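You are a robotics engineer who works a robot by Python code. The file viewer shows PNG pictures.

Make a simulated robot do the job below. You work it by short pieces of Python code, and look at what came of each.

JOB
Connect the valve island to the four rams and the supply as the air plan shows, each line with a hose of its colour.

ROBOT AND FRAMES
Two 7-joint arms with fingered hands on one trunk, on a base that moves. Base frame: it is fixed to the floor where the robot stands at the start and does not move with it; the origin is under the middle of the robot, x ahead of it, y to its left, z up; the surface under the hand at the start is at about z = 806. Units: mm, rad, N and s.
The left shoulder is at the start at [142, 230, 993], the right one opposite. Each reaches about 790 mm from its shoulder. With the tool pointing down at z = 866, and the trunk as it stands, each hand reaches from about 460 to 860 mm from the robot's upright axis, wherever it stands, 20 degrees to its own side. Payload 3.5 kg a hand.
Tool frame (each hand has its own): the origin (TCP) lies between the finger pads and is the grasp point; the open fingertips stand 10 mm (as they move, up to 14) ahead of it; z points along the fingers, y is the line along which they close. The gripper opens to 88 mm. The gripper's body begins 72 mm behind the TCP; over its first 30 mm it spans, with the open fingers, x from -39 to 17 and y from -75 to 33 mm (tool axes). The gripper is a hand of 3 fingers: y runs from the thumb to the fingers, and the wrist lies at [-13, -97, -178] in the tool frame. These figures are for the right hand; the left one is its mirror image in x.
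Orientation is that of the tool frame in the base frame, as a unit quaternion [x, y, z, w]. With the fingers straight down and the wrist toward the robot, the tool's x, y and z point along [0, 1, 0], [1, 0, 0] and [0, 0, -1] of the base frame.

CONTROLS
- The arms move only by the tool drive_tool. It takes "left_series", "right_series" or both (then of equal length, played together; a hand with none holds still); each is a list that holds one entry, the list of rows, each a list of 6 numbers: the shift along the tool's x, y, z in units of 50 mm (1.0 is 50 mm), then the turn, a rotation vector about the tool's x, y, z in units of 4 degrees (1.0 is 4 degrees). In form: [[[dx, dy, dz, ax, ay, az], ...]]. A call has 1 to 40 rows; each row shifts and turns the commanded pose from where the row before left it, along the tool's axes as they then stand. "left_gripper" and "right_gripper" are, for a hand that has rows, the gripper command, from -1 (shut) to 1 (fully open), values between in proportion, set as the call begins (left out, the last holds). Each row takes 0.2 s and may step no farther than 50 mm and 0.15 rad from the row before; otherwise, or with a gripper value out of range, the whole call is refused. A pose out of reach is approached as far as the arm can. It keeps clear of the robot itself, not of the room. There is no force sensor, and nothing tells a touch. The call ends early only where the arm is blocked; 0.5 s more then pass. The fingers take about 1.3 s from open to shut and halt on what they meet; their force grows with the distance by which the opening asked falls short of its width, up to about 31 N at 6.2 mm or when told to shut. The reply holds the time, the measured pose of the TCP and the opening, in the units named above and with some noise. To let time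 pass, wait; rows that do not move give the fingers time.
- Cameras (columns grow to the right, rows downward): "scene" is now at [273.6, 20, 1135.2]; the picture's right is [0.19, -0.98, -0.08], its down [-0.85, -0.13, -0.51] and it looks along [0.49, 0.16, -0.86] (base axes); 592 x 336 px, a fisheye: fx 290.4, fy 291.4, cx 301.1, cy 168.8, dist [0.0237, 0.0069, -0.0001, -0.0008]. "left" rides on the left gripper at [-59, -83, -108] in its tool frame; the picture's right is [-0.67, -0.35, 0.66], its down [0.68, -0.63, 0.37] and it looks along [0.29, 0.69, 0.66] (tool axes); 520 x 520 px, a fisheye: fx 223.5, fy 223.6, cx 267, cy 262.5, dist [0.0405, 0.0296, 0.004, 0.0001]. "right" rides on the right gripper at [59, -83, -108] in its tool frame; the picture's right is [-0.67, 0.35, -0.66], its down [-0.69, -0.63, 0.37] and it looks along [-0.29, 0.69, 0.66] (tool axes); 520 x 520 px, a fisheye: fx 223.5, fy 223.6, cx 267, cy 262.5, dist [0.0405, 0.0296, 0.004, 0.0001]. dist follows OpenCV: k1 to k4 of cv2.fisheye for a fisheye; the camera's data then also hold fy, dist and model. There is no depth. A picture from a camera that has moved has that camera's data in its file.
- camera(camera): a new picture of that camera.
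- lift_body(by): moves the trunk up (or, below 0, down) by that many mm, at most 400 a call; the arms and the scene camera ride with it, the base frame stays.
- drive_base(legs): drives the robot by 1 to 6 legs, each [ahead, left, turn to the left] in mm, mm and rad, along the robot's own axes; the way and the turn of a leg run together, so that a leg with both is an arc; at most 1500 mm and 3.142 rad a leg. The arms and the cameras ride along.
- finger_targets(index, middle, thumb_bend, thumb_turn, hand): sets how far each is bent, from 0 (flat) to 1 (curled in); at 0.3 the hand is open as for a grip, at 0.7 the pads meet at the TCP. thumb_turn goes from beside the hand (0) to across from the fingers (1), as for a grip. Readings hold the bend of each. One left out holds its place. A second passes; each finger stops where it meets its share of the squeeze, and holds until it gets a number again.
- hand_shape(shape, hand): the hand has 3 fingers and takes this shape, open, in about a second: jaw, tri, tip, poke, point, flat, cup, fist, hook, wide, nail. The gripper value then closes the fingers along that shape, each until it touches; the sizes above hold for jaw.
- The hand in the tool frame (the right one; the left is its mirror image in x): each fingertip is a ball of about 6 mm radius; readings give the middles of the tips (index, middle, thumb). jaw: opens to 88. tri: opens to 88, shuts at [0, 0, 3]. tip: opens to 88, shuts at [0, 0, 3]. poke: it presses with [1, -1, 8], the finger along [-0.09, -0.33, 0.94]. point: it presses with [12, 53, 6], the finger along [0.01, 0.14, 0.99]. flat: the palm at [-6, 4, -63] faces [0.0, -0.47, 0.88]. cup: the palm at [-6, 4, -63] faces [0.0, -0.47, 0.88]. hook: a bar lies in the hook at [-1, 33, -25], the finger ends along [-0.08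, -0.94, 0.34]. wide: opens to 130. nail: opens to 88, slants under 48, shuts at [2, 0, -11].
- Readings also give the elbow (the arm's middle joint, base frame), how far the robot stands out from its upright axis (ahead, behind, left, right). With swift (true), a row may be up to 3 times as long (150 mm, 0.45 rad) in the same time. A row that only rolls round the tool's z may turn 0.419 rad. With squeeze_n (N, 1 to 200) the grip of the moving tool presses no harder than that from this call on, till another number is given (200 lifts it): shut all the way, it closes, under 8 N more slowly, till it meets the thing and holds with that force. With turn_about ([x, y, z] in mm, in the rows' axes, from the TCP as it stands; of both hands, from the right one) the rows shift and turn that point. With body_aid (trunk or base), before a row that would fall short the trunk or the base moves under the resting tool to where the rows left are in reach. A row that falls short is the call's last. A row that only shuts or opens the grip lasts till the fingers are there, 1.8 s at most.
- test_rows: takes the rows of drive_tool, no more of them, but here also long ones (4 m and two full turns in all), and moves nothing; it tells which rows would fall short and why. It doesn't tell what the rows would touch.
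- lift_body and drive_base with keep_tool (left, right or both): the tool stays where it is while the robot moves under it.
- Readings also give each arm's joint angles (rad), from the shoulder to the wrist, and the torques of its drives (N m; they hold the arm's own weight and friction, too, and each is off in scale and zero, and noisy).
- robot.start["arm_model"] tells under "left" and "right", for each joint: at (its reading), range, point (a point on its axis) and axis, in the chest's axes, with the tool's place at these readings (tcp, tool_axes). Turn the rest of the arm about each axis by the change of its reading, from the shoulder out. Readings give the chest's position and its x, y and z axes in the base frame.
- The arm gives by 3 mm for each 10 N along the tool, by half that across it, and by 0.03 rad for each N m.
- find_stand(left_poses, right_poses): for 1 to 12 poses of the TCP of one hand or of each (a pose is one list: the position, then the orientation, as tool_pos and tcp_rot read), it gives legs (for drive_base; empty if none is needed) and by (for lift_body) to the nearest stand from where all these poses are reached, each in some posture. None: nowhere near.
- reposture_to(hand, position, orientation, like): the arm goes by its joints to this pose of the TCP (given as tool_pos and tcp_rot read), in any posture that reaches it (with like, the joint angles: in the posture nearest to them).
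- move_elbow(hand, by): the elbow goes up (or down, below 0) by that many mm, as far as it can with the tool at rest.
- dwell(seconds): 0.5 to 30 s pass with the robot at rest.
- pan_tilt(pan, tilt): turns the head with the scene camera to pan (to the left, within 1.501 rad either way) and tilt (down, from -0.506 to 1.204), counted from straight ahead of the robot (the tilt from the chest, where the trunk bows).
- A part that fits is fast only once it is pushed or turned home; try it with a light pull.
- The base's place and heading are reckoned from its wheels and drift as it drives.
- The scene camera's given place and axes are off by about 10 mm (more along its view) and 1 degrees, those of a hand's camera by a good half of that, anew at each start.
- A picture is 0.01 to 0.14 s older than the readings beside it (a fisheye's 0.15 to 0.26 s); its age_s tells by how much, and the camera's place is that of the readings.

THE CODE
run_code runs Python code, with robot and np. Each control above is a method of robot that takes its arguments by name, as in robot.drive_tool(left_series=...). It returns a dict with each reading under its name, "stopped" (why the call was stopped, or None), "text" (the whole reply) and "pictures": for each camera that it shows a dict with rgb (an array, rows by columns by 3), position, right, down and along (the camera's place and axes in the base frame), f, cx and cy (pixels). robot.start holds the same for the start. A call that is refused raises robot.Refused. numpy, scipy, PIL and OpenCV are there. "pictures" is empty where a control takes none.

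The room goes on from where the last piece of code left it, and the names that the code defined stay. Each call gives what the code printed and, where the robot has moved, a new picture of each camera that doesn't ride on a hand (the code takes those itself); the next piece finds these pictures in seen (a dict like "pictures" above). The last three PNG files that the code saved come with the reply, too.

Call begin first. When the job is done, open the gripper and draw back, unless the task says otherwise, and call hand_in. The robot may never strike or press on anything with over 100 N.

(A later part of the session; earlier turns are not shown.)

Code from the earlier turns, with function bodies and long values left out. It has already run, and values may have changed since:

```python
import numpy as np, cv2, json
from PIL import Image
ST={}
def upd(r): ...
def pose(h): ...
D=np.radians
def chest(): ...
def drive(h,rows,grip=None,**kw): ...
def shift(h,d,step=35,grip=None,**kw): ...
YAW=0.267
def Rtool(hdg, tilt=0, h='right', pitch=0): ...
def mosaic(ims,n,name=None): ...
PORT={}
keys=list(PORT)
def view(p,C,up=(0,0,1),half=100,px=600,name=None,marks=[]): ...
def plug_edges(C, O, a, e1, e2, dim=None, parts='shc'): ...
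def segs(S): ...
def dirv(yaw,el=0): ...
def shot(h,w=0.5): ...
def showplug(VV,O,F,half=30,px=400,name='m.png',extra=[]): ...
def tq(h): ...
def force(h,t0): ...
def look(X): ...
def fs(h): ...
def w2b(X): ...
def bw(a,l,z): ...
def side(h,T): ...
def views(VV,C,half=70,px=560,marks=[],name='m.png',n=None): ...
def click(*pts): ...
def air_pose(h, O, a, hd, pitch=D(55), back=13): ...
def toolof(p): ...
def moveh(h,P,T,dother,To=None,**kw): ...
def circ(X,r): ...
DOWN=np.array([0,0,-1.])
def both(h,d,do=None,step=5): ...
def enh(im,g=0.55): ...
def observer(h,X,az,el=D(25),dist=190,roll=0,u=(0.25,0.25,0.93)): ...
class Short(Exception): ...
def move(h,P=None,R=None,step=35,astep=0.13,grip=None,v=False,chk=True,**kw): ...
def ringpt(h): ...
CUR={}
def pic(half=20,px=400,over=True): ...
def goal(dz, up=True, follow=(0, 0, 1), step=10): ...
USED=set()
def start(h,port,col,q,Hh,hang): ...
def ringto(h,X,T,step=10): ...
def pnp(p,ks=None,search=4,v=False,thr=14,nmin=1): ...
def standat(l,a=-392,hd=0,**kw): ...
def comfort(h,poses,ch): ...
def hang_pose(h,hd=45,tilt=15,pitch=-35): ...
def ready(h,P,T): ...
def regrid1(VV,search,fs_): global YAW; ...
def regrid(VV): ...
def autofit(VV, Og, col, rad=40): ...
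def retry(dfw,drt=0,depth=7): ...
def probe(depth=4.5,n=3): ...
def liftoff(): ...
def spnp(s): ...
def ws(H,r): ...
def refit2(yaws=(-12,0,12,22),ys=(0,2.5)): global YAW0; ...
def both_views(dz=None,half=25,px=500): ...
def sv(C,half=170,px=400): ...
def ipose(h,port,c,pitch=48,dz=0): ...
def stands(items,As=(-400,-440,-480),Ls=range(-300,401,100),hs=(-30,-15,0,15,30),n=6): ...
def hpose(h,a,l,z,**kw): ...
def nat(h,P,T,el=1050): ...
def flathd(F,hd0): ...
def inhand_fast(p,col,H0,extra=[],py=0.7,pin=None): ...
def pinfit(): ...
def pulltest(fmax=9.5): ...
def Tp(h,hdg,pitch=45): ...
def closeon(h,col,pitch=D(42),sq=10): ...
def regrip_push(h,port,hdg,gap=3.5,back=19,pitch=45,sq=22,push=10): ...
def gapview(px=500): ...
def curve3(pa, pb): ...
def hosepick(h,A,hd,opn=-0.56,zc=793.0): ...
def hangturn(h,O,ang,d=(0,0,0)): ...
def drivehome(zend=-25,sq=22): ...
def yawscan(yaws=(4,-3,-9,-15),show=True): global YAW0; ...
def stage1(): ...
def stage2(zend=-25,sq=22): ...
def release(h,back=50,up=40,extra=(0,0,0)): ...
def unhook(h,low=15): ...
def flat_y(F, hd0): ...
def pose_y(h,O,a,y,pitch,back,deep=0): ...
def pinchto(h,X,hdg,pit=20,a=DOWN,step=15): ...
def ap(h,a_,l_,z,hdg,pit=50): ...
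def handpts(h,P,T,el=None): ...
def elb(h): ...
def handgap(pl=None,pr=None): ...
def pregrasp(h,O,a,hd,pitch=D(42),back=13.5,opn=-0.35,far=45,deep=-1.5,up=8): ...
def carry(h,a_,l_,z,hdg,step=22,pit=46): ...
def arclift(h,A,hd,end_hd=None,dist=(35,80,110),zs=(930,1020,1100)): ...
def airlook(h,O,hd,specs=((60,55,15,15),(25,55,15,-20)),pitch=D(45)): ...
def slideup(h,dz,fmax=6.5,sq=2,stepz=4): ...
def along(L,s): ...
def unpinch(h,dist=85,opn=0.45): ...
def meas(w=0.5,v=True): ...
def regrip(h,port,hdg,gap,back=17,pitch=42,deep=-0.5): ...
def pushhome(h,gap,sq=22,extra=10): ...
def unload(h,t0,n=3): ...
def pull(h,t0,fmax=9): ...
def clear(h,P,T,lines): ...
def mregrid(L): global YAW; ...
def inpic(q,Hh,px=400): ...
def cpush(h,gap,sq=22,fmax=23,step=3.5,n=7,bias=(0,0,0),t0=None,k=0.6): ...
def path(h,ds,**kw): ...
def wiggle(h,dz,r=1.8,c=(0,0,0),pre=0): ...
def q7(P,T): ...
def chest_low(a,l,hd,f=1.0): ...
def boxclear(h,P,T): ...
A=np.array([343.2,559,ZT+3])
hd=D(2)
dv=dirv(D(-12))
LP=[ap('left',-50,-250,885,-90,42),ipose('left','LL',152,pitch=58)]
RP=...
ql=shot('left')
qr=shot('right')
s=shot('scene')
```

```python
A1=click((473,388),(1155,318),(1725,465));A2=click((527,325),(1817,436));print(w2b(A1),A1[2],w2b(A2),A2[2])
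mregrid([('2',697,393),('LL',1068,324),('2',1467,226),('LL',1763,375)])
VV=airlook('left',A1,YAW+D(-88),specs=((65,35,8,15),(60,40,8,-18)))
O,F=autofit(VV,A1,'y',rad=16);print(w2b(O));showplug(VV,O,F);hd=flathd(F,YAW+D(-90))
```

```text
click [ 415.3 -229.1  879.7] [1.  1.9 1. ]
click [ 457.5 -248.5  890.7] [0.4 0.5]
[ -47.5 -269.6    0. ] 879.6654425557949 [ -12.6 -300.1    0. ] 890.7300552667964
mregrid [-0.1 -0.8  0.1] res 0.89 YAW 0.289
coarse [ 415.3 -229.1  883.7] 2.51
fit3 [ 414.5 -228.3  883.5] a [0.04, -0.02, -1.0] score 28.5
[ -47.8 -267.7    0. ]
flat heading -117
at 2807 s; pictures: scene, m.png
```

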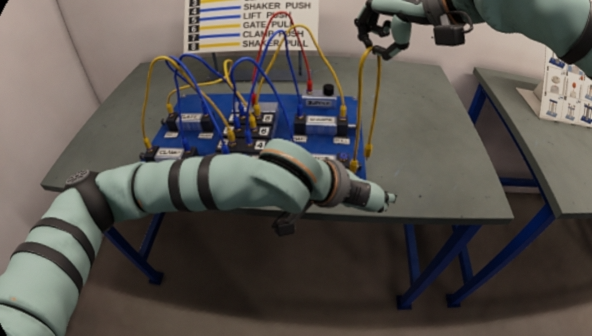

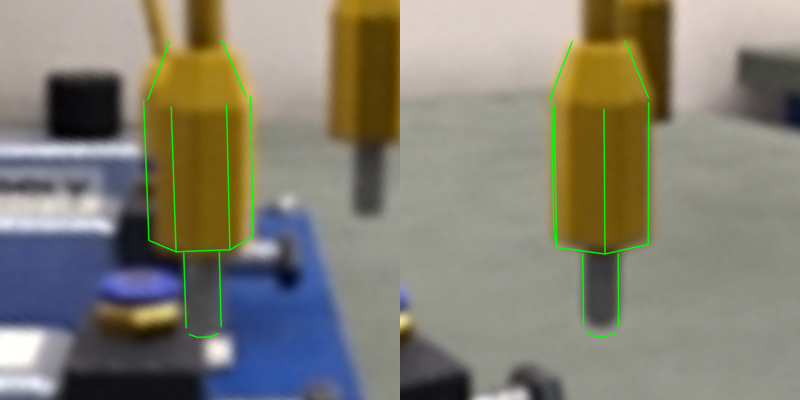

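```python
im=pregrasp('left',O,DOWN,hd,pitch=D(38),back=14.5,deep=-0.3)
q,Hh=closeon('left','y',pitch=D(50))
mosaic([im,inpic(q,Hh)],2,'m.png');
```

```text
hand gap [152, 131]
grasp err [-0.3 -1.4 -0.5] n 0
left w 6.3 [0.69, 0.67, 0.65, 1.0] [[-8.2, 5.5, 3.9], [7.2, 9.8, 2.6], [0.4, -11.2, 2.0]]
inhand along 10.6 up -4.6 y 0.1 pitch 50.4 yaw 3.3 roll 10 score 19.9 tip [-15.6  -1.3  25.4] w 7.2
at 2815 s; pictures: scene, m.png
```

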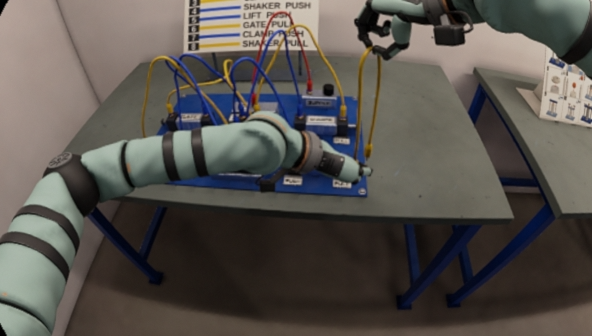

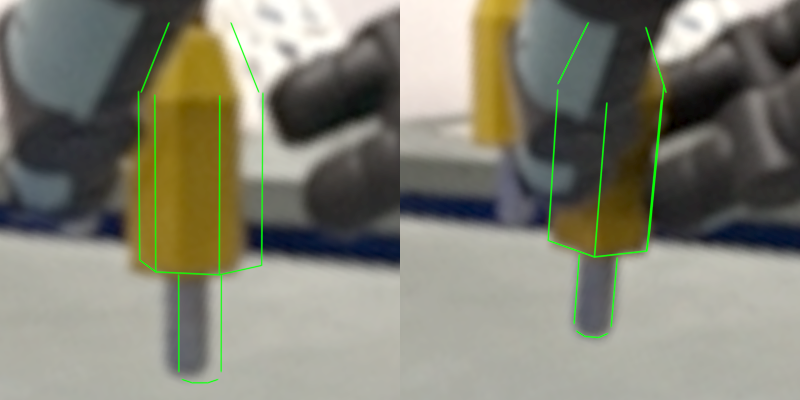

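```python
drive('left',[[0]*6],-0.38,squeeze_n=10);P,T=pose('left');shift('left',-1.6*side('left',T)+[0,0,2.0]);upd(robot.dwell(seconds=1))
q0=shot('left');im=enh(view(q0,O+[0,0,8],half=25,px=400,marks=segs(plug_edges(q0['position'],O,*F))),0.7)
q,Hh=closeon('left','y',pitch=D(52))
mosaic([im,inpic(q,Hh)],2,'m.png');
```

```text
left w 8.2 [0.68, 0.68, 0.65, 1.0] [[-7.6, 8.3, 3.0], [7.1, 8.5, 2.2], [-0.5, -12.2, 2.4]]
inhand along 13.8 up -2.9 y 0.0 pitch 50.9 yaw 2.3 roll 11 score 25.7 tip [-19.2  -1.1  26.3] w 7.6
at 2820 s; pictures: scene, m.png
```

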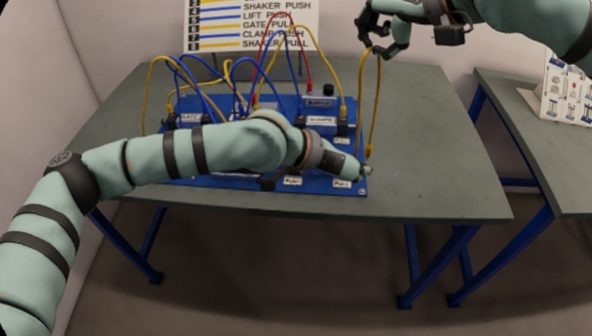

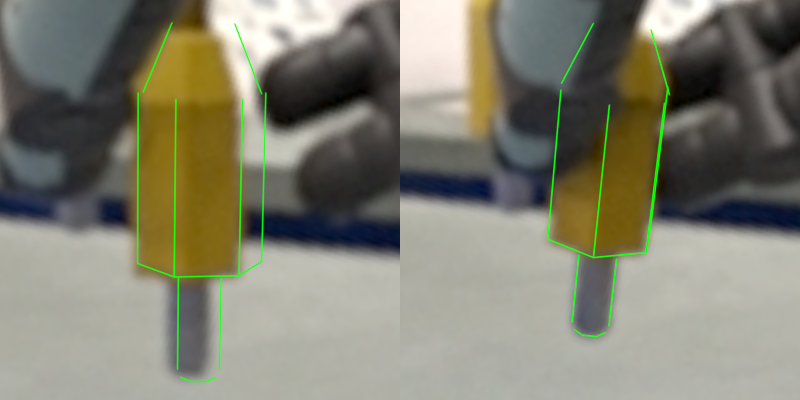

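```python
start('left','LL','y',q,Hh,'right');YAW0=D(-1)
Pn,Tn=ap('left',10,-254,891,-92,50);d=bw(10,-254,889)-O;moveh('left',Pn,Tn,d+[0,0,-4],step=10,astep=0.08);meas()
goal(7,follow=(1,1,1),step=8);meas();R=yawscan(yaws=(6,0,-6,-12),show=True);M=np.array(Image.open('m.png'))
r=pnp(shot('right'),v=True);X=PORT['LL'];P,T=toolof(CUR['q'])
im=enh(view(r,X+[0,0,10],half=30,px=400,marks=[circ(X,3.5)]+segs(plug_edges(r['position'],P+T@CUR['H']['O'],*[T@f for f in CUR['H']['F']]))),0.7)
Image.fromarray(np.hstack([M,im])).save('m.png');fs('left')
```

```text
t2823 n1 along 13.6 up -2.3 pitch 56 yaw -1 sc 23 | lean fw 5 rt -4 | tip fw -5.7 rt 2.2 z 13.4
t2825 n1 along 13.8 up -2.3 pitch 58 yaw -1 sc 24 | lean fw 1 rt -1 | tip fw -1.2 rt 0.1 z 7.9
yaw 6 pitch 66 up -2.2 y 0.1 sc 23.2 | lean fw 12 rt -1 | tip fw 4.2 rt 0.1 z 7.8
yaw 0 pitch 58 up -2.3 y 0.1 sc 24.1 | lean fw 2 rt -1 | tip fw -1.0 rt 0.2 z 7.8
yaw -6 pitch 53 up -2.0 y 0.2 sc 23.7 | lean fw -6 rt -2 | tip fw -5.0 rt -0.1 z 8.1
yaw -12 pitch 46 up -2.0 y 0.2 sc 22.6 | lean fw -14 rt -2 | tip fw -9.4 rt -0.2 z 8.4
pnp: few 0
left w 6.0 [0.68, 0.67, 0.65, 1.0] [[-7.3, 7.0, 3.7], [7.4, 9.2, 2.8], [-0.7, -11.5, 1.4]]
at 2826 s; pictures: scene, m.png
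```

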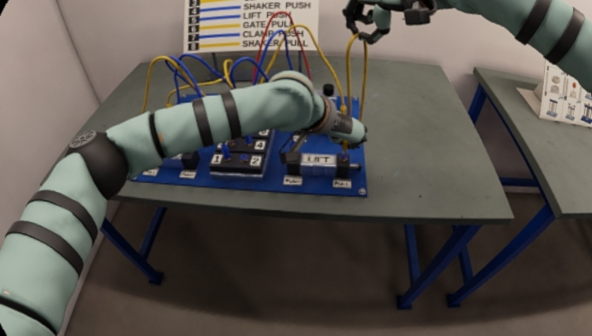

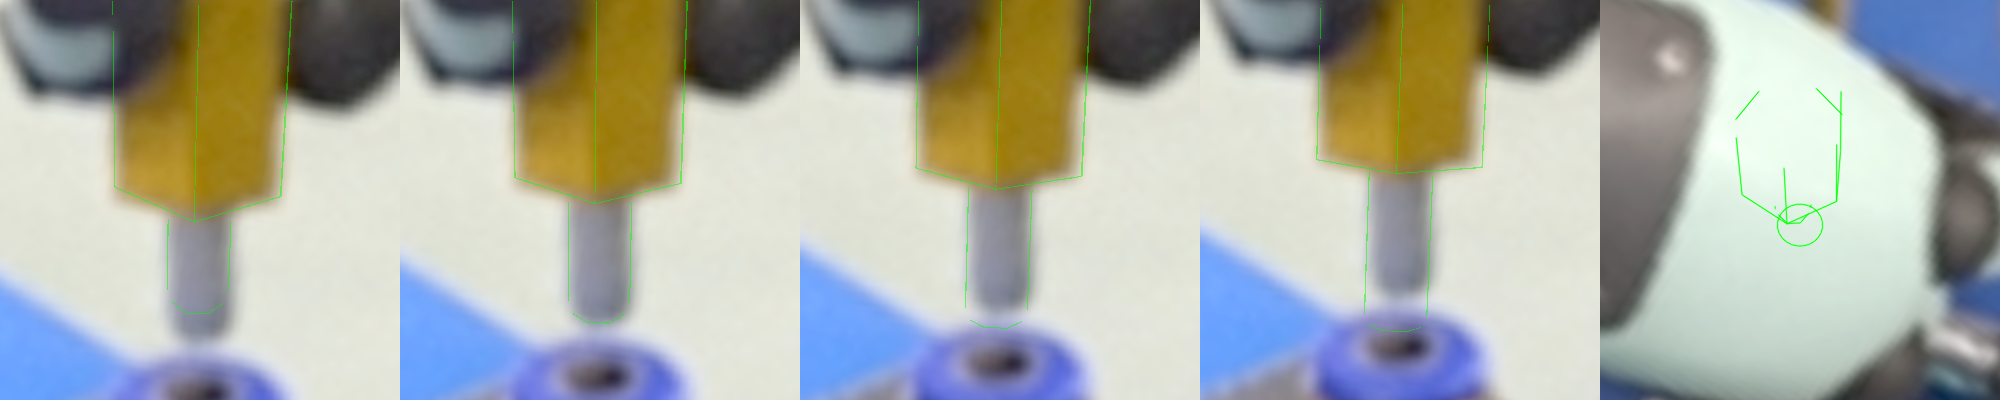

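```python
c=CUR;YAW0=D(-0.5);c['H']=R[1];e=meas()
both('left',-(e@c['fw'])*c['fw']-(e@c['rt'])*c['rt']+[0,0,3.5-e[2]],step=3);e=meas();im0=pic()
c['t0']=tq('left');t0=c['t0'];c['z0']=pose('left')[0][2]-e[2];c['far']=False
cor=-0.7*((e@c['fw'])*c['fw']+(e@c['rt'])*c['rt']);print(cor)
both('left',cor+[0,0,-1.5]);both('left',[0,0,-(e[2]+3.5)],step=2.0);meas();print('hz',pose('left')[0][2]-c['z0'],force('left',t0))
mosaic([im0,pic(),pic(14,over=False)],3,'m.png');fs('left')
```

```text
t2826 n1 along 14.1 up -3.3 pitch 54 yaw -0 sc 24 | lean fw -2 rt 2 | tip fw -3.0 rt 2.2 z 8.0
t2828 n1 along 14.1 up -3.1 pitch 54 yaw -1 sc 24 | lean fw -2 rt 2 | tip fw 1.3 rt 0.2 z 3.0
[-0.8  0.5 -0. ]
t2830 n0 along 13.5 up -2.3 pitch 55 yaw 0 sc 23 | lean fw -0 rt 2 | tip fw 1.8 rt -1.0 z -3.5
hz -4.3852011482021 [-0.7  1.1 -3.6]
left w 5.8 [0.68, 0.67, 0.65, 1.0] [[-8.1, 6.8, 3.1], [7.4, 9.2, 2.8], [1.2, -11.0, 2.2]]
at 2830 s; pictures: scene, m.png
```

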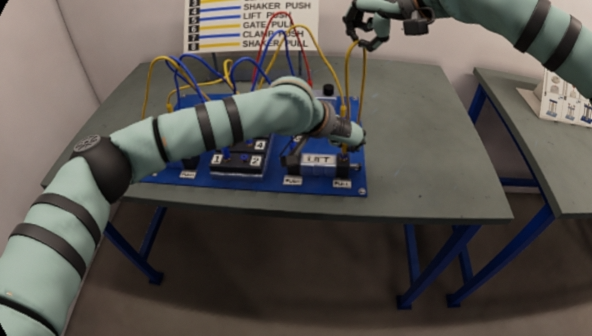

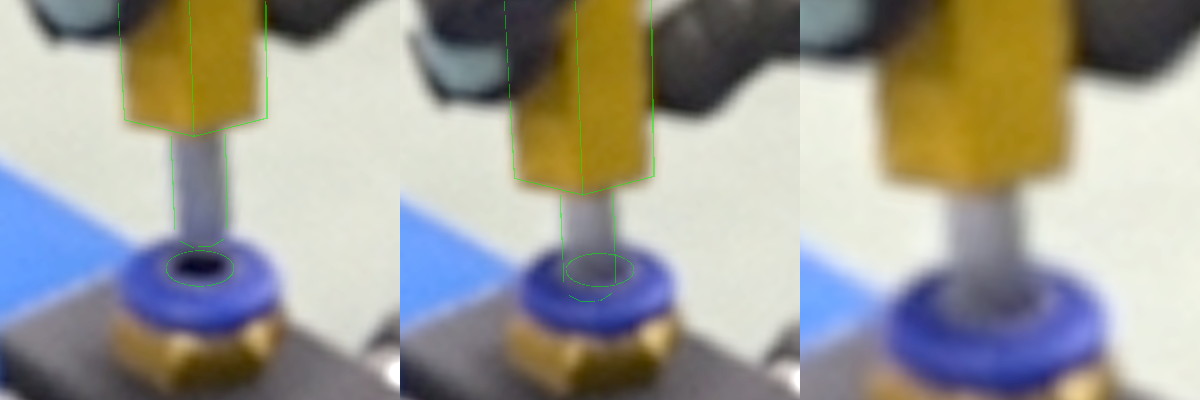

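```python
X=PORT['LL'];P0,T0=pose('left');s_=side('left',T0)
both('left',[0,0,-4],step=2);print(pose('left')[0]-P0,force('left',t0));shift('right',[0,0,-8],step=5);CUR['hang']=None
drive('left',[[0]*6],-1,squeeze_n=13)
wiggle('left',6,r=1.1,pre=4,c=-0.4*s_);print(pose('left')[0]-P0,force('left',t0));fs('left')
mosaic(gapview(),1,'m.png');
```

```text
[-1.6 -1.8 -1.8] [ 1.9 -1.4 -9.1]
[-3.2 -0.5 -6.6] [  3.3  -1.3 -17.3]
left w 7.7 [0.7, 0.69, 0.65, 1.0] [[-6.8, 6.4, 3.1], [8.1, 7.5, 3.1], [2.1, -12.3, 1.7]]
at 2835 s; pictures: scene, m.png
```

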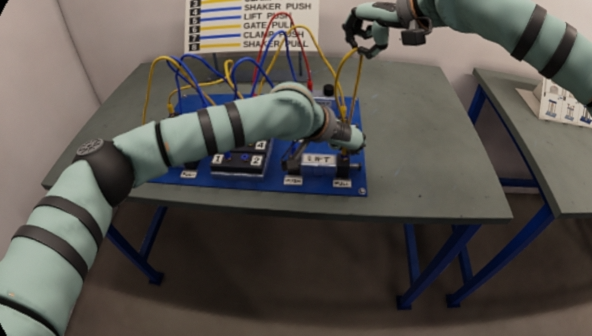

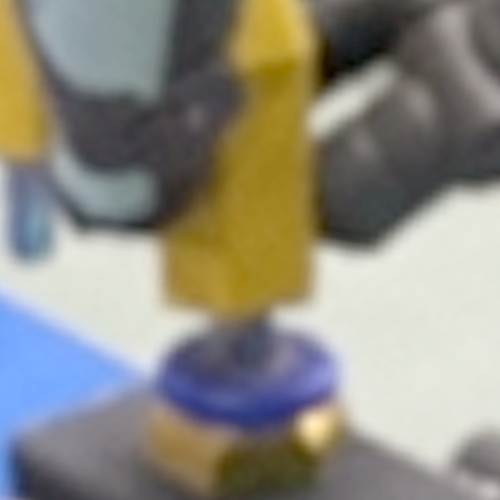

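```python
wiggle('left',1,r=1.8,pre=-1.5,c=2.2*dirv(D(-10)));print(pose('left')[0]-P0,force('left',t0));fs('left')
mosaic(gapview(),1,'m.png');
```

```text
[-1.1 -1.6 -6.8] [  6.4   0.  -14.1]
left w 6.9 [0.7, 0.69, 0.65, 1.0] [[-6.8, 6.4, 3.1], [8.4, 7.3, 2.6], [0.2, -13.2, 2.1]]
at 2839 s; pictures: scene, m.png
```

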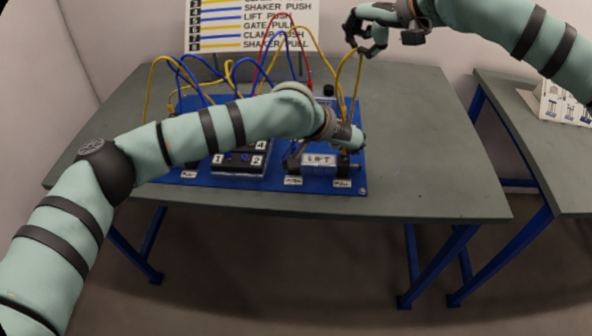

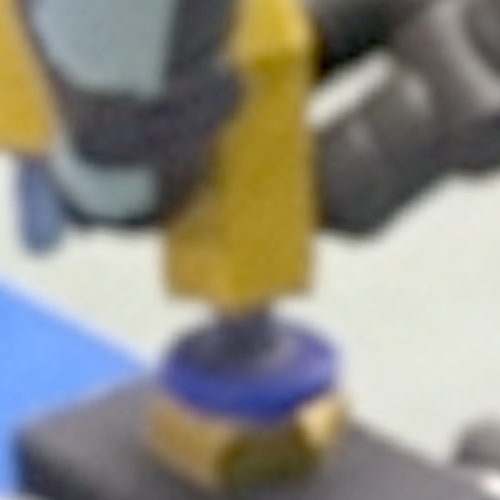

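```python
wiggle('left',1,r=1.2,pre=0,c=-4.5*dirv(D(-5)));print(pose('left')[0]-P0,force('left',t0));fs('left')
mosaic(gapview(),1,'m.png');
```

```text
[-3.6 -2.  -9. ] [  1.5   1.4 -13.2]
left w 6.9 [0.7, 0.69, 0.65, 1.0] [[-6.8, 6.4, 3.1], [7.9, 8.0, 3.4], [2.0, -12.0, 2.6]]
at 2842 s; pictures: scene, m.png
```

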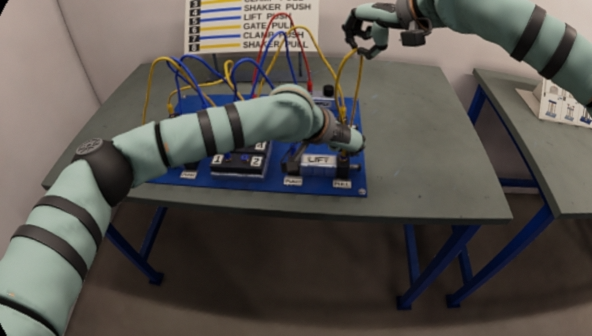

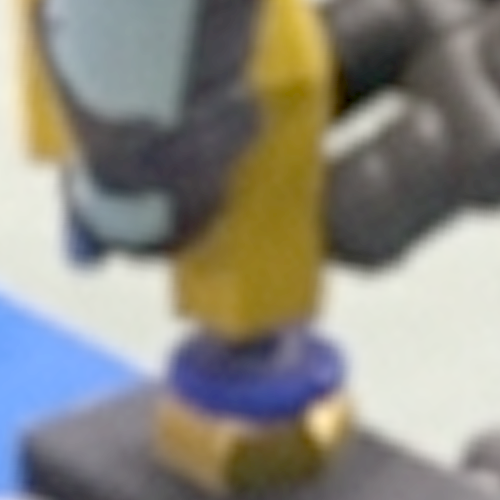

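```python
for i in range(2):
    wiggle('left',3,r=1.4,pre=1,c=-0.8*dirv(D(-5)));P=pose('left')[0];F_=force('left',t0);print(P-P0,F_);fs('left')
    if F_[2]<-19:break
mosaic(gapview(),1,'m.png');
```

```text
[ -4.6  -0.7 -13.2] [ -0.5   1.4 -11.2]
left w 7.0 [0.7, 0.69, 0.65, 1.0] [[-6.8, 6.4, 3.1], [7.9, 8.0, 3.4], [1.4, -12.3, 1.9]]
[ -5.   -1.9 -17.2] [ -1.5   2.7 -13.9]
left w 6.9 [0.71, 0.68, 0.64, 1.0] [[-6.3, 4.7, 1.7], [7.4, 7.8, 3.2], [1.3, -12.0, 1.6]]
at 2849 s; pictures: scene, m.png
```

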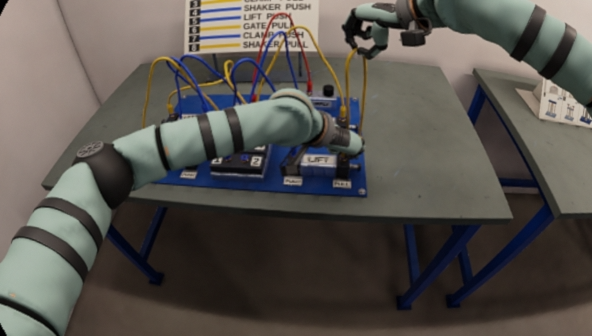

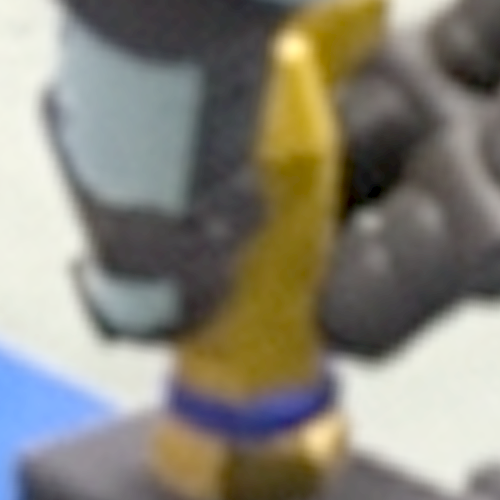

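```python
unload('left',t0);q5=pull('left',t0);fs('left')
drive('left',[[0]*6],-0.38,squeeze_n=10);shift('left',[0,0,4]);q6=shot('left')
P,T=pose('left');move('left',P+25*side('left',T)+[0,0,6],T,step=8)
move('left',*ap('left',-75,-235,895,-85,45),step=15);q7_=shot('left')
mosaic([enh(view(k,X+[0,0,12],half=26,px=500),0.65) for k in (q5,q6,q7_)],3,'m.png');print(w2b(ringpt('right')),ringpt('right')[2])
```

```text
unloaded [ 4.7 -2.2 -4.4]
 pull dz -0.6 Fz 0.5; pull dz -0.1 Fz 5.3; pull dz 1.2 Fz 9.0; pull dz 2.0 Fz 11.6;left w 7.5 [0.7, 0.68, 0.65, 1.0] [[-7.0, 5.6, 2.2], [8.4, 8.2, 2.3], [-0.4, -12.2, 1.6]]
[  17.9 -260.8    0. ] 1110.8447307288068
at 2859 s; pictures: scene, m.png
```

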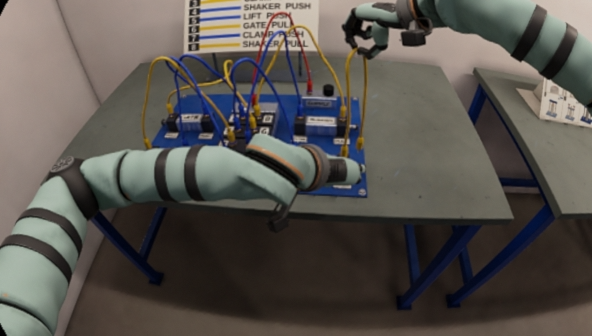

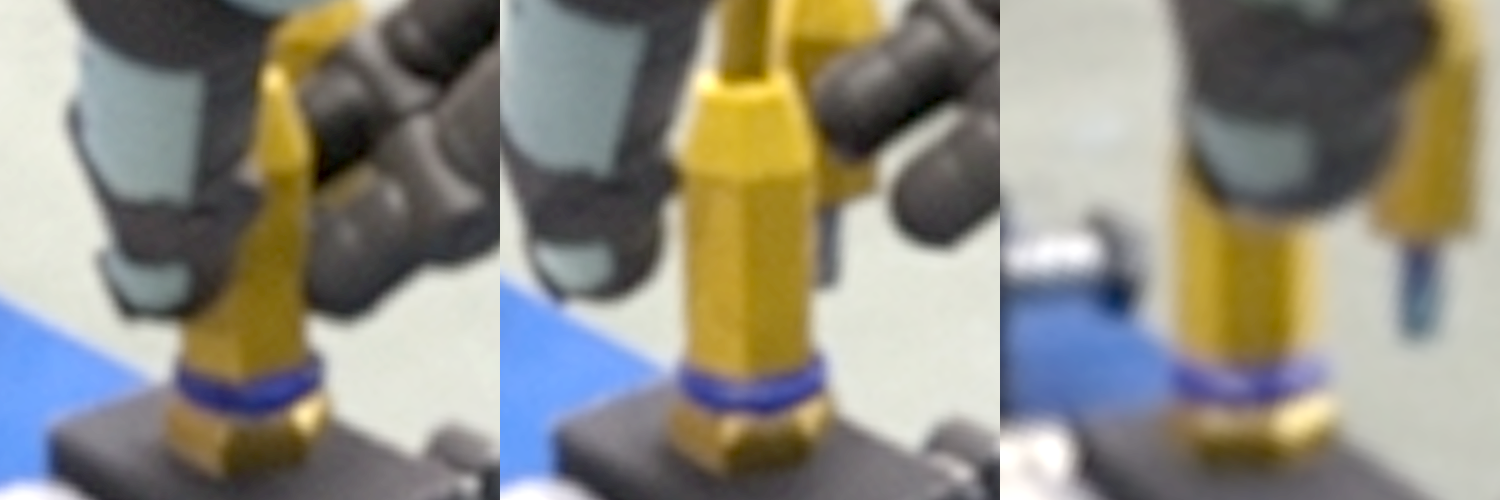

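```python
USED.add('LL')
move('left',*ap('left',-135,-200,905,-85,45),step=20)
p=hpose('right',-25,-268,1103,hd=-12,tilt=0,pitch=-20);print(handgap(pr=p),comfort('right',[p],chest())[0])
move('right',*p,step=6,astep=0.06);fs('right')
upd(robot.dwell(seconds=5));ql=shot('left');qr=shot('right');s=shot('scene')
views([s,ql,qr],bw(-20,-285,880),half=90,px=600)
```

```text
(127, np.int64(1), np.int64(2)) 0.296624889326092
right w 0.0 [0.75, 1.0, 0.5, 1.0] [[3.3, 5.9, -10.0], [-6.4, -1.5, -49.2], [0.9, -9.0, -11.0]]
at 2871 s; pictures: scene, m.png
```

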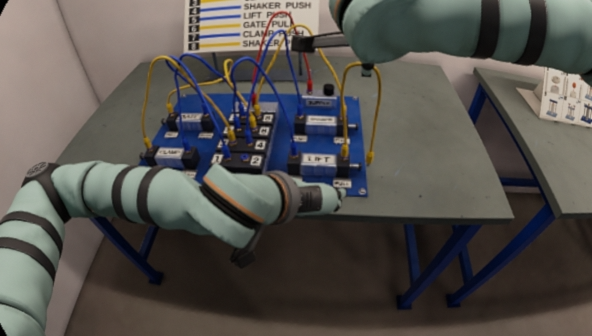

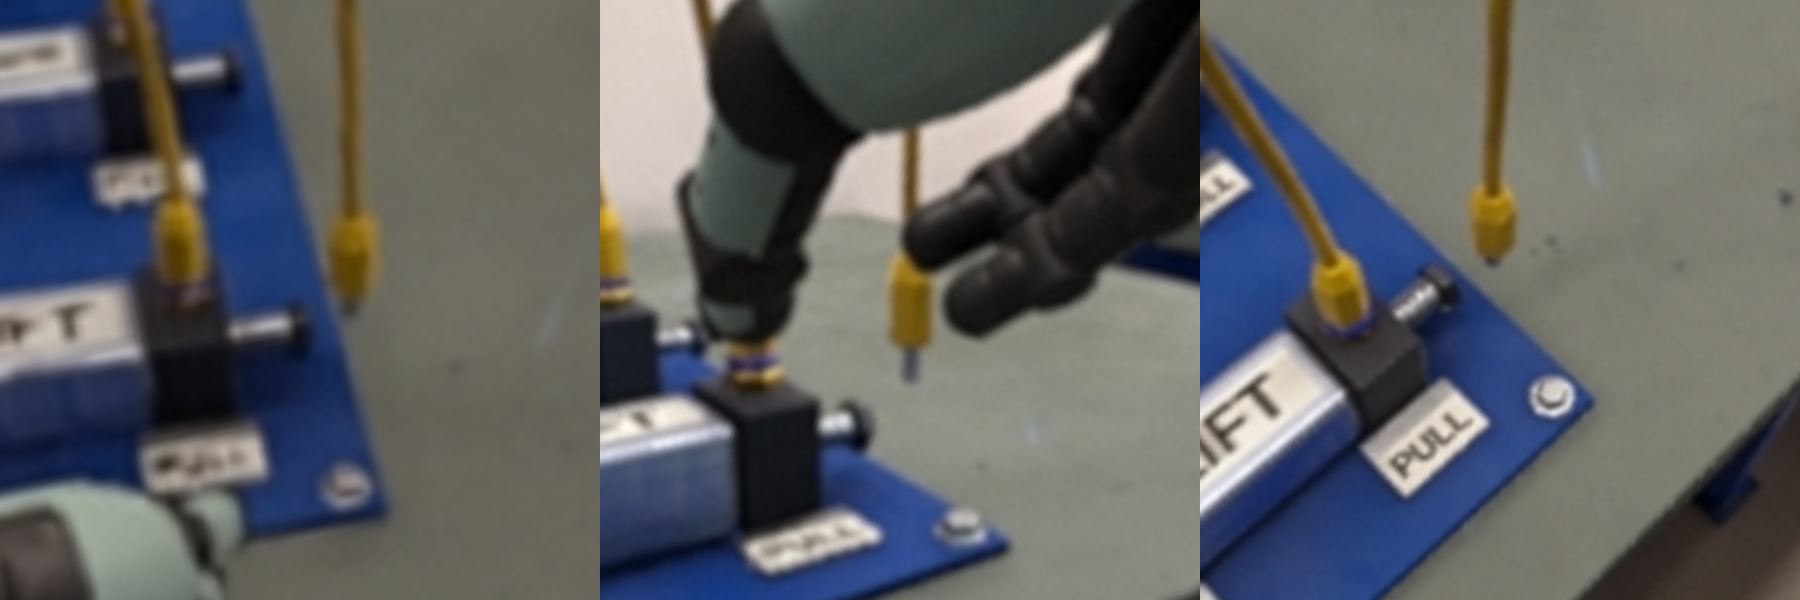

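```python
B1=click((352,295),(910,347),(1493,252));print(w2b(B1),B1[2])
LLleg=[(20,-254,860),(18,-250,920),(-15,-240,1080)]
for hg in(-50,-65,-80):print(hg,clear('left',*air_pose('left',B1,DOWN,YAW+D(hg),D(42),14),[LLleg]),boxclear('left',*air_pose('left',B1,DOWN,YAW+D(hg),D(42),14)),handgap(pl=air_pose('left',B1,DOWN,YAW+D(hg),D(42),14))[0])
VV=airlook('left',B1,YAW+D(-68),specs=((65,35,8,12),(60,40,8,-22)))
O,F=autofit(VV,B1,'y',rad=16);print(w2b(O));showplug(VV,O,F);hd=flathd(F,YAW+D(-65))
```

```text
click [ 474.5 -249.9  855.8] [0.6 0.4 0.7]
[   3.6 -305.5    0. ] 855.7523961081396
-50 [38] {'gate': 398, 'clamp': 362, 'island': 195} 77
-65 [33] {'gate': 388, 'clamp': 351, 'island': 185} 68
-80 [29] {'gate': 377, 'clamp': 341, 'island': 176} 63
coarse [ 478.5 -249.9  855.8] 2.56
fit3 [ 476.  -250.4  857. ] a [0.02, -0.0, -1.0] score 31.5
[   4.9 -306.4    0. ]
flat heading -49
at 2875 s; pictures: scene, m.png
```

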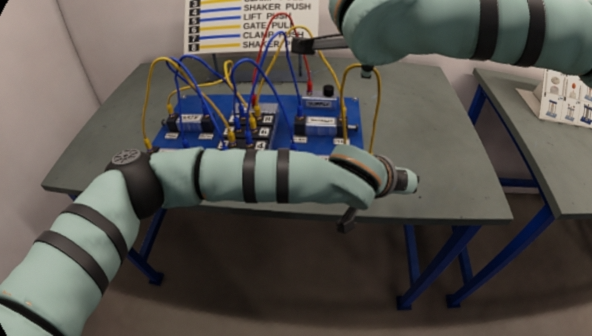

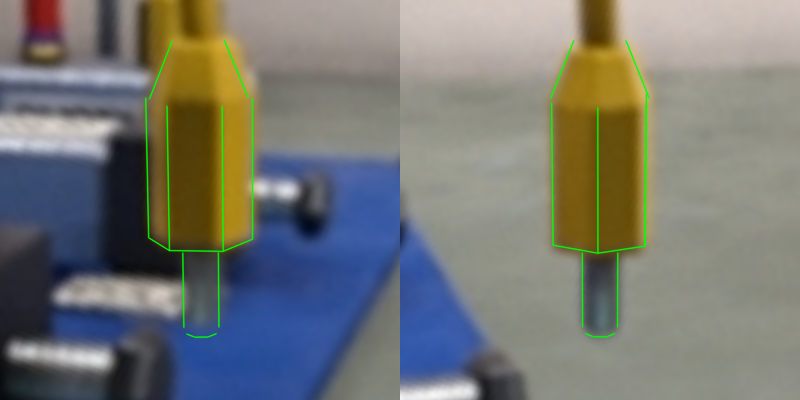

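```python
print(comfort('left',[pose_y('left',O,DOWN,dirv(hd),D(38),15,0.5)],chest())[0])
im=pregrasp('left',O,DOWN,hd,pitch=D(38),back=15,deep=0.3)
q,Hh=closeon('left','y',pitch=D(50))
mosaic([im,inpic(q,Hh)],2,'m.png');
```

```text
0.057168179607710735
hand gap [101, 82]
grasp err [ 1.4 -0.2  0. ] n 0
left w 7.8 [0.66, 0.68, 0.65, 1.0] [[-6.6, 8.7, 3.4], [7.1, 7.8, 2.5], [0.2, -11.8, 2.4]]
inhand along 12.3 up -1.1 y 0.1 pitch 52.0 yaw 4.3 roll 13 score 24.6 tip [-18.5   1.7  23.4] w 7.5
at 2883 s; pictures: scene, m.png
```

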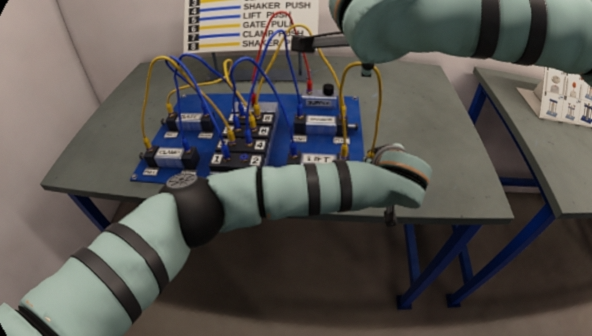

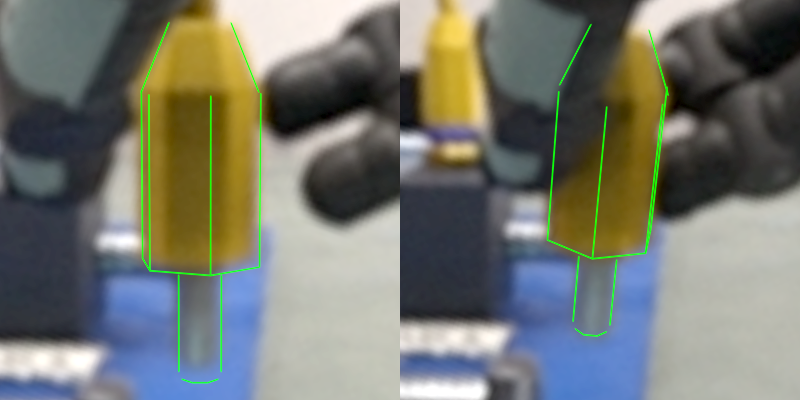

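```python
start('left','2','y',q,Hh,'right');YAW0=D(0)
Pn,Tn=ap('left',-35,-295,872,-52,50);moveh('left',Pn,Tn,bw(-15,-262,1100)-ringpt('right'),step=8,astep=0.07);CUR['hang']=None
drive('right',[[0]*6],0.2);qa=shot('right')
P,T=pose('right');move('right',P-25*T[:,2],T,step=8);move('right',P-75*T[:,2]+[0,0,20],T,step=18);qb=shot('right');fs('left')
mosaic([enh(view(k,bw(-10,-265,1040),half=140,px=600),0.7) for k in(qa,qb)],2,'m.png');
L2=[(20,-254,860),(0,-220,1000),(-20,-150,1080),(-10,-70,980),(0,-40,890)]
for az,el,dist in[(60,18,390),(68,18,400),(75,18,400),(55,18,380)]:
    Po,To=observer('right',PORT['2']+[0,0,8],YAW+D(az),D(el),dist)
    print('  ',az,el,dist,np.round(w2b(Po)[:2]),round(Po[2]),clear('right',Po,To,[L2]),'%.2f'%comfort('right',[(Po,To)],chest())[0],handgap(pr=(Po,To),pl=ipose('left','2',182,pitch=62))[0])
print([comfort('left',[ipose('left','2',c_,pitch=62)],chest())[0] for c_ in(175,185,195)])
```

```text
left w 5.6 [0.67, 0.69, 0.66, 1.0] [[-7.1, 8.8, 3.9], [7.9, 7.1, 4.4], [0.5, -10.6, 1.5]]
   60 18 390 [ -48. -299.] 1021 [71] 0.37 195
   68 18 400 [ -15. -312.] 1024 [74] 1.48 206
   75 18 400 [  18. -312.] 1024 [76] 1.18 208
   55 18 380 [ -65. -286.] 1018 [70] 0.34 185
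[0, 0, 0]
at 2889 s; pictures: scene, m.png
```

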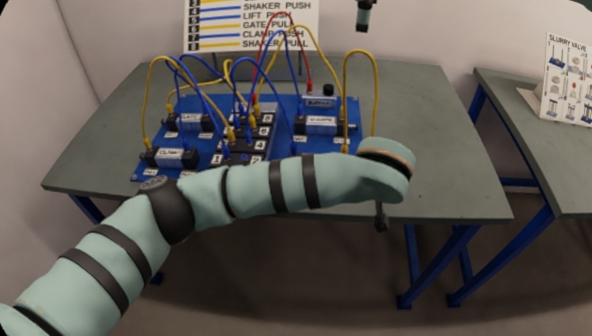

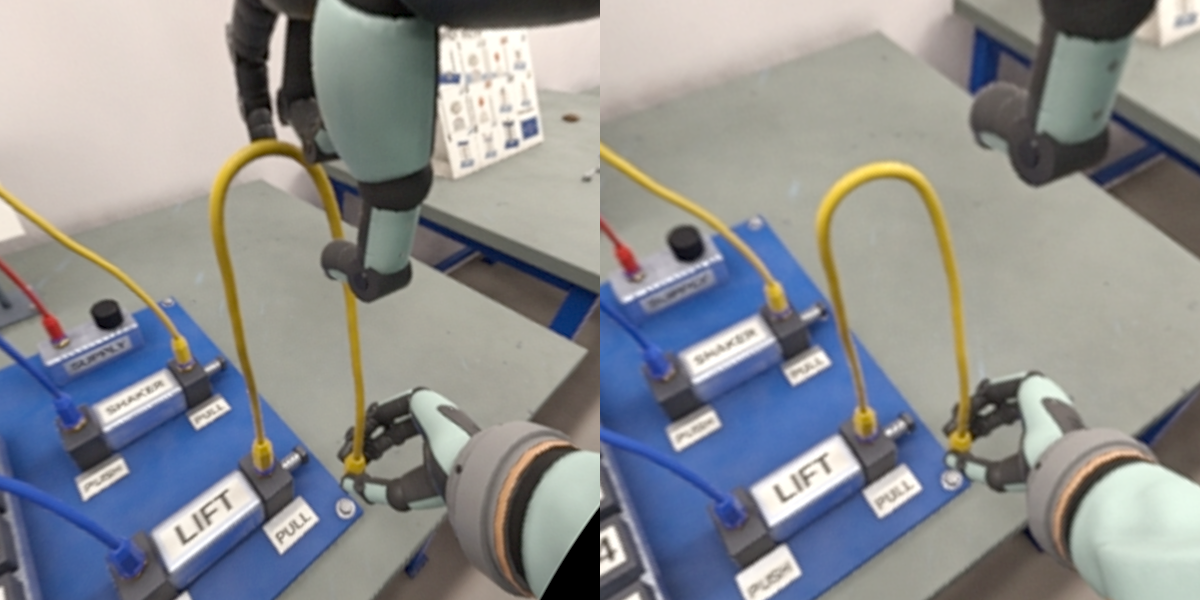

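```python
Po,To=observer('right',PORT['2']+[0,0,8],YAW+D(60),D(18),390)
move('right',bw(-70,-380,1170),Rtool(YAW+D(20),0,'right',D(-25)))
for wp in((-58,-255,890,-55,52),(-62,-190,900,-58,53),(-52,-120,902,-58,54)):
    p=ap('left',*wp);move('left',*p,step=14,astep=0.08)
fs('left')
Pq=Po+[0,0,50]-50*dirv(YAW+D(60))
try:move('right',Pq,To)
except Short as e:
    print(e);nat('right',Pq,To)
move('right',Po,To)
meas();r=shot('right')
mosaic([enh(view(r,bw(0,-120,960),half=200,px=600),0.7),sv(bw(0,-130,960),half=200,px=600),inpic(CUR['q'],CUR['H'],600)],3,'m.png');fs('left')
```

```text
left w 5.4 [0.67, 0.7, 0.67, 1.0] [[-5.8, 8.8, 2.8], [8.2, 5.4, 3.8], [0.5, -10.6, 3.6]]
t2898 n1 along 11.2 up 2.3 pitch 75 yaw -0 sc 26 | lean fw 20 rt -6 | tip fw -67.9 rt 57.3 z 27.1
left w 5.5 [0.65, 0.71, 0.66, 1.0] [[-9.2, 10.0, 3.7], [8.4, 4.6, 2.3], [0.4, -8.6, 1.6]]
at 2900 s; pictures: scene, m.png
```

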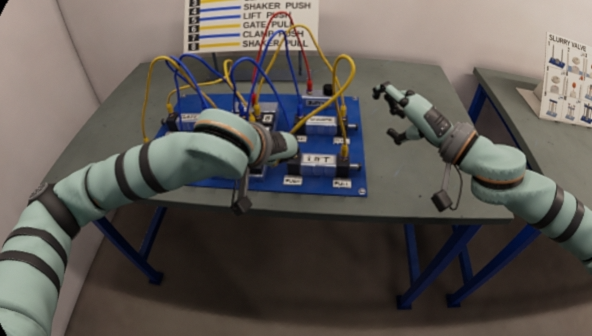

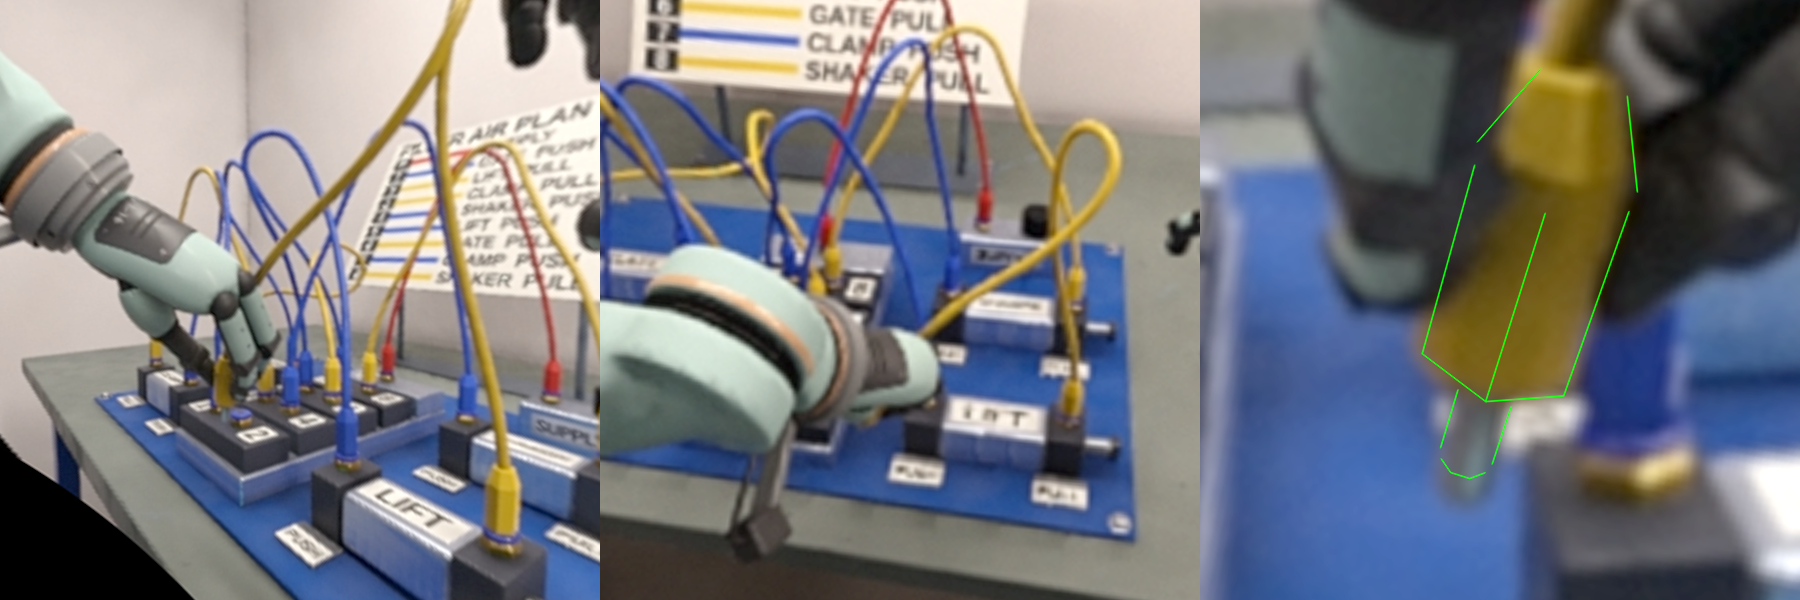

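```python
p=ap('left',-105,-165,930,-115,60);print(handgap(pl=p),comfort('left',[p],chest())[0])
move('left',*p,step=12,astep=0.12);fs('left')
meas();r=shot('right')
mosaic([enh(view(r,bw(-30,-200,1000),half=170,px=600),0.7),sv(bw(-20,-200,1000),half=170,px=600),inpic(CUR['q'],CUR['H'],600)],3,'m.png');
```

```text
(112, np.int64(5), np.int64(4)) 0.011147859619432687
left w 5.2 [0.64, 0.72, 0.67, 1.0] [[-9.2, 10.0, 3.7], [8.3, 1.3, 1.2], [1.9, -7.5, 1.7]]
t2904 n0 along 12.4 up 2.2 pitch 90 yaw -0 sc 21 | lean fw 27 rt 12 | tip fw -93.7 rt 132.2 z 56.5
at 2905 s; pictures: scene, m.png
```

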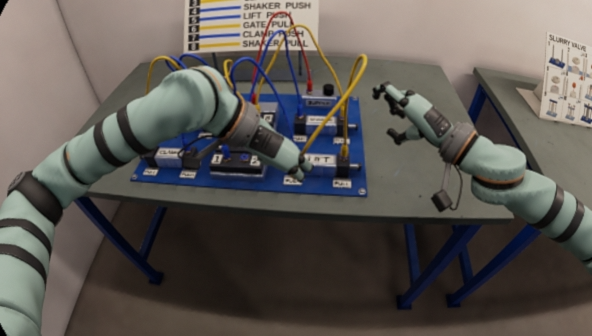

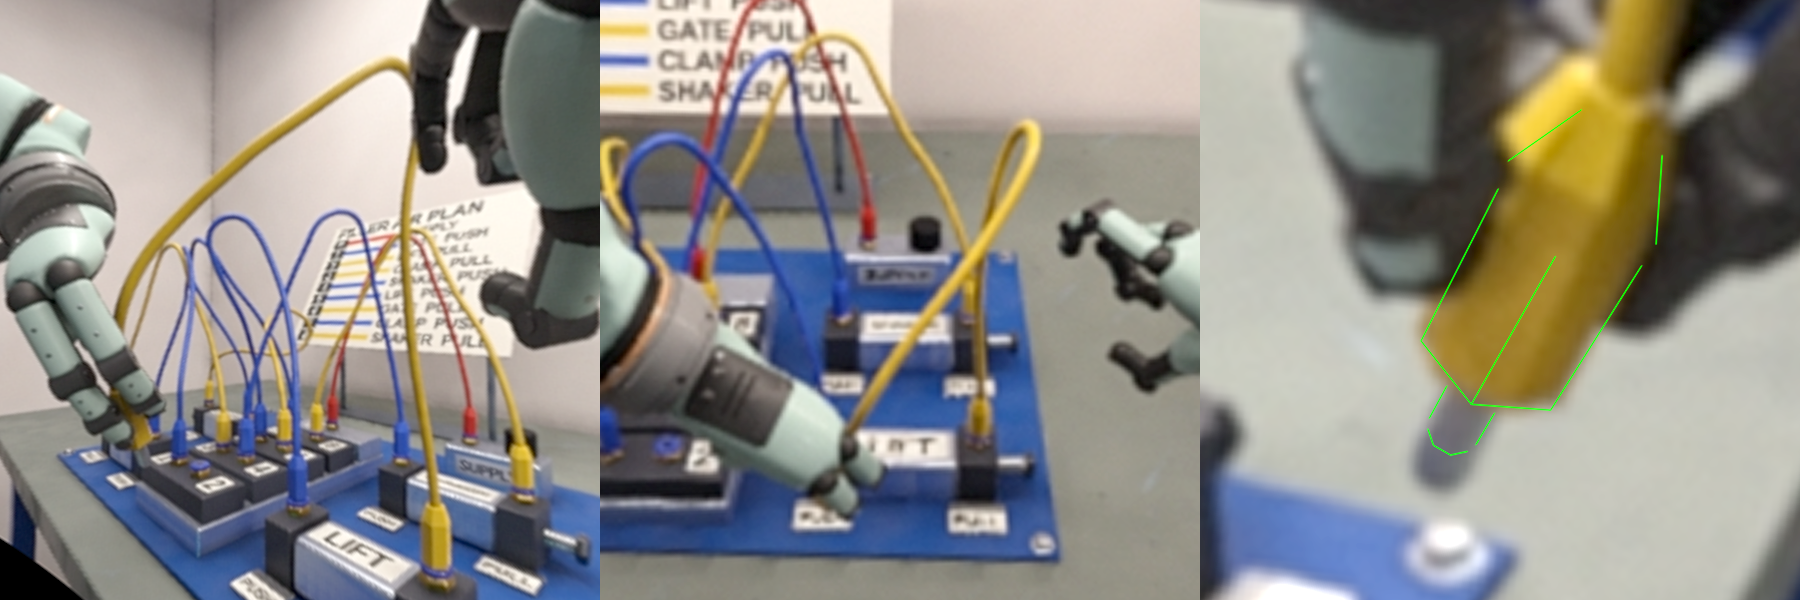

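```python
for wp in((-60,-90,915,-85,70),(-22,-50,900,-62,75)):
    p=ap('left',*wp);print(handgap(pl=p)[0],'%.2f'%comfort('left',[p],chest())[0],clear('left',*p,[[(0,0,860),(3,10,930),(15,50,1020)],[(50,-40,860),(52,-45,980)],[(20,-146,860),(20,-140,1000),(15,-100,1090)]]));move('left',*p,step=14,astep=0.1);fs('left')
CUR['obs']=True;CUR['leanfix']=False;x=CUR['H']['x'];x[3]=D(78)*15;x[4]=D(-10)*15;YAW0=D(-10)
meas();refit2(yaws=(-20,-10,0));meas()
mosaic(both_views(dz=20,half=36,px=600)+[sv(bw(0,-130,980),half=200,px=600)],3,'m.png');
```

```text
134 0.00 [82, 106, 69]
left w 5.2 [0.64, 0.72, 0.67, 1.0] [[-9.2, 10.0, 3.7], [8.3, 1.3, 1.2], [1.9, -7.5, 1.7]]
175 0.00 [41, 52, 35]
left w 5.2 [0.64, 0.72, 0.67, 1.0] [[-9.2, 10.0, 3.7], [8.3, 1.3, 1.2], [1.9, -7.5, 1.7]]
t2909 n1 along 10.1 up 2.6 pitch 80 yaw -13 sc 52 | lean fw -5 rt -13 | tip fw -26.4 rt 13.6 z 24.9
along 10.1 up 2.5 y -1.8 pitch 79 yaw -14 sc 51.8
along 9.9 up 2.7 y -2.0 pitch 80 yaw -13 sc 51.8
along 10.1 up 2.5 y -1.7 pitch 79 yaw -14 sc 51.6
along 10.2 up 2.5 y -1.7 pitch 79 yaw -14 sc 51.5
t2909 n1 along 10.1 up 2.6 pitch 79 yaw -14 sc 52 | lean fw -5 rt -13 | tip fw -26.7 rt 13.7 z 25.0
at 2910 s; pictures: scene, m.png
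```

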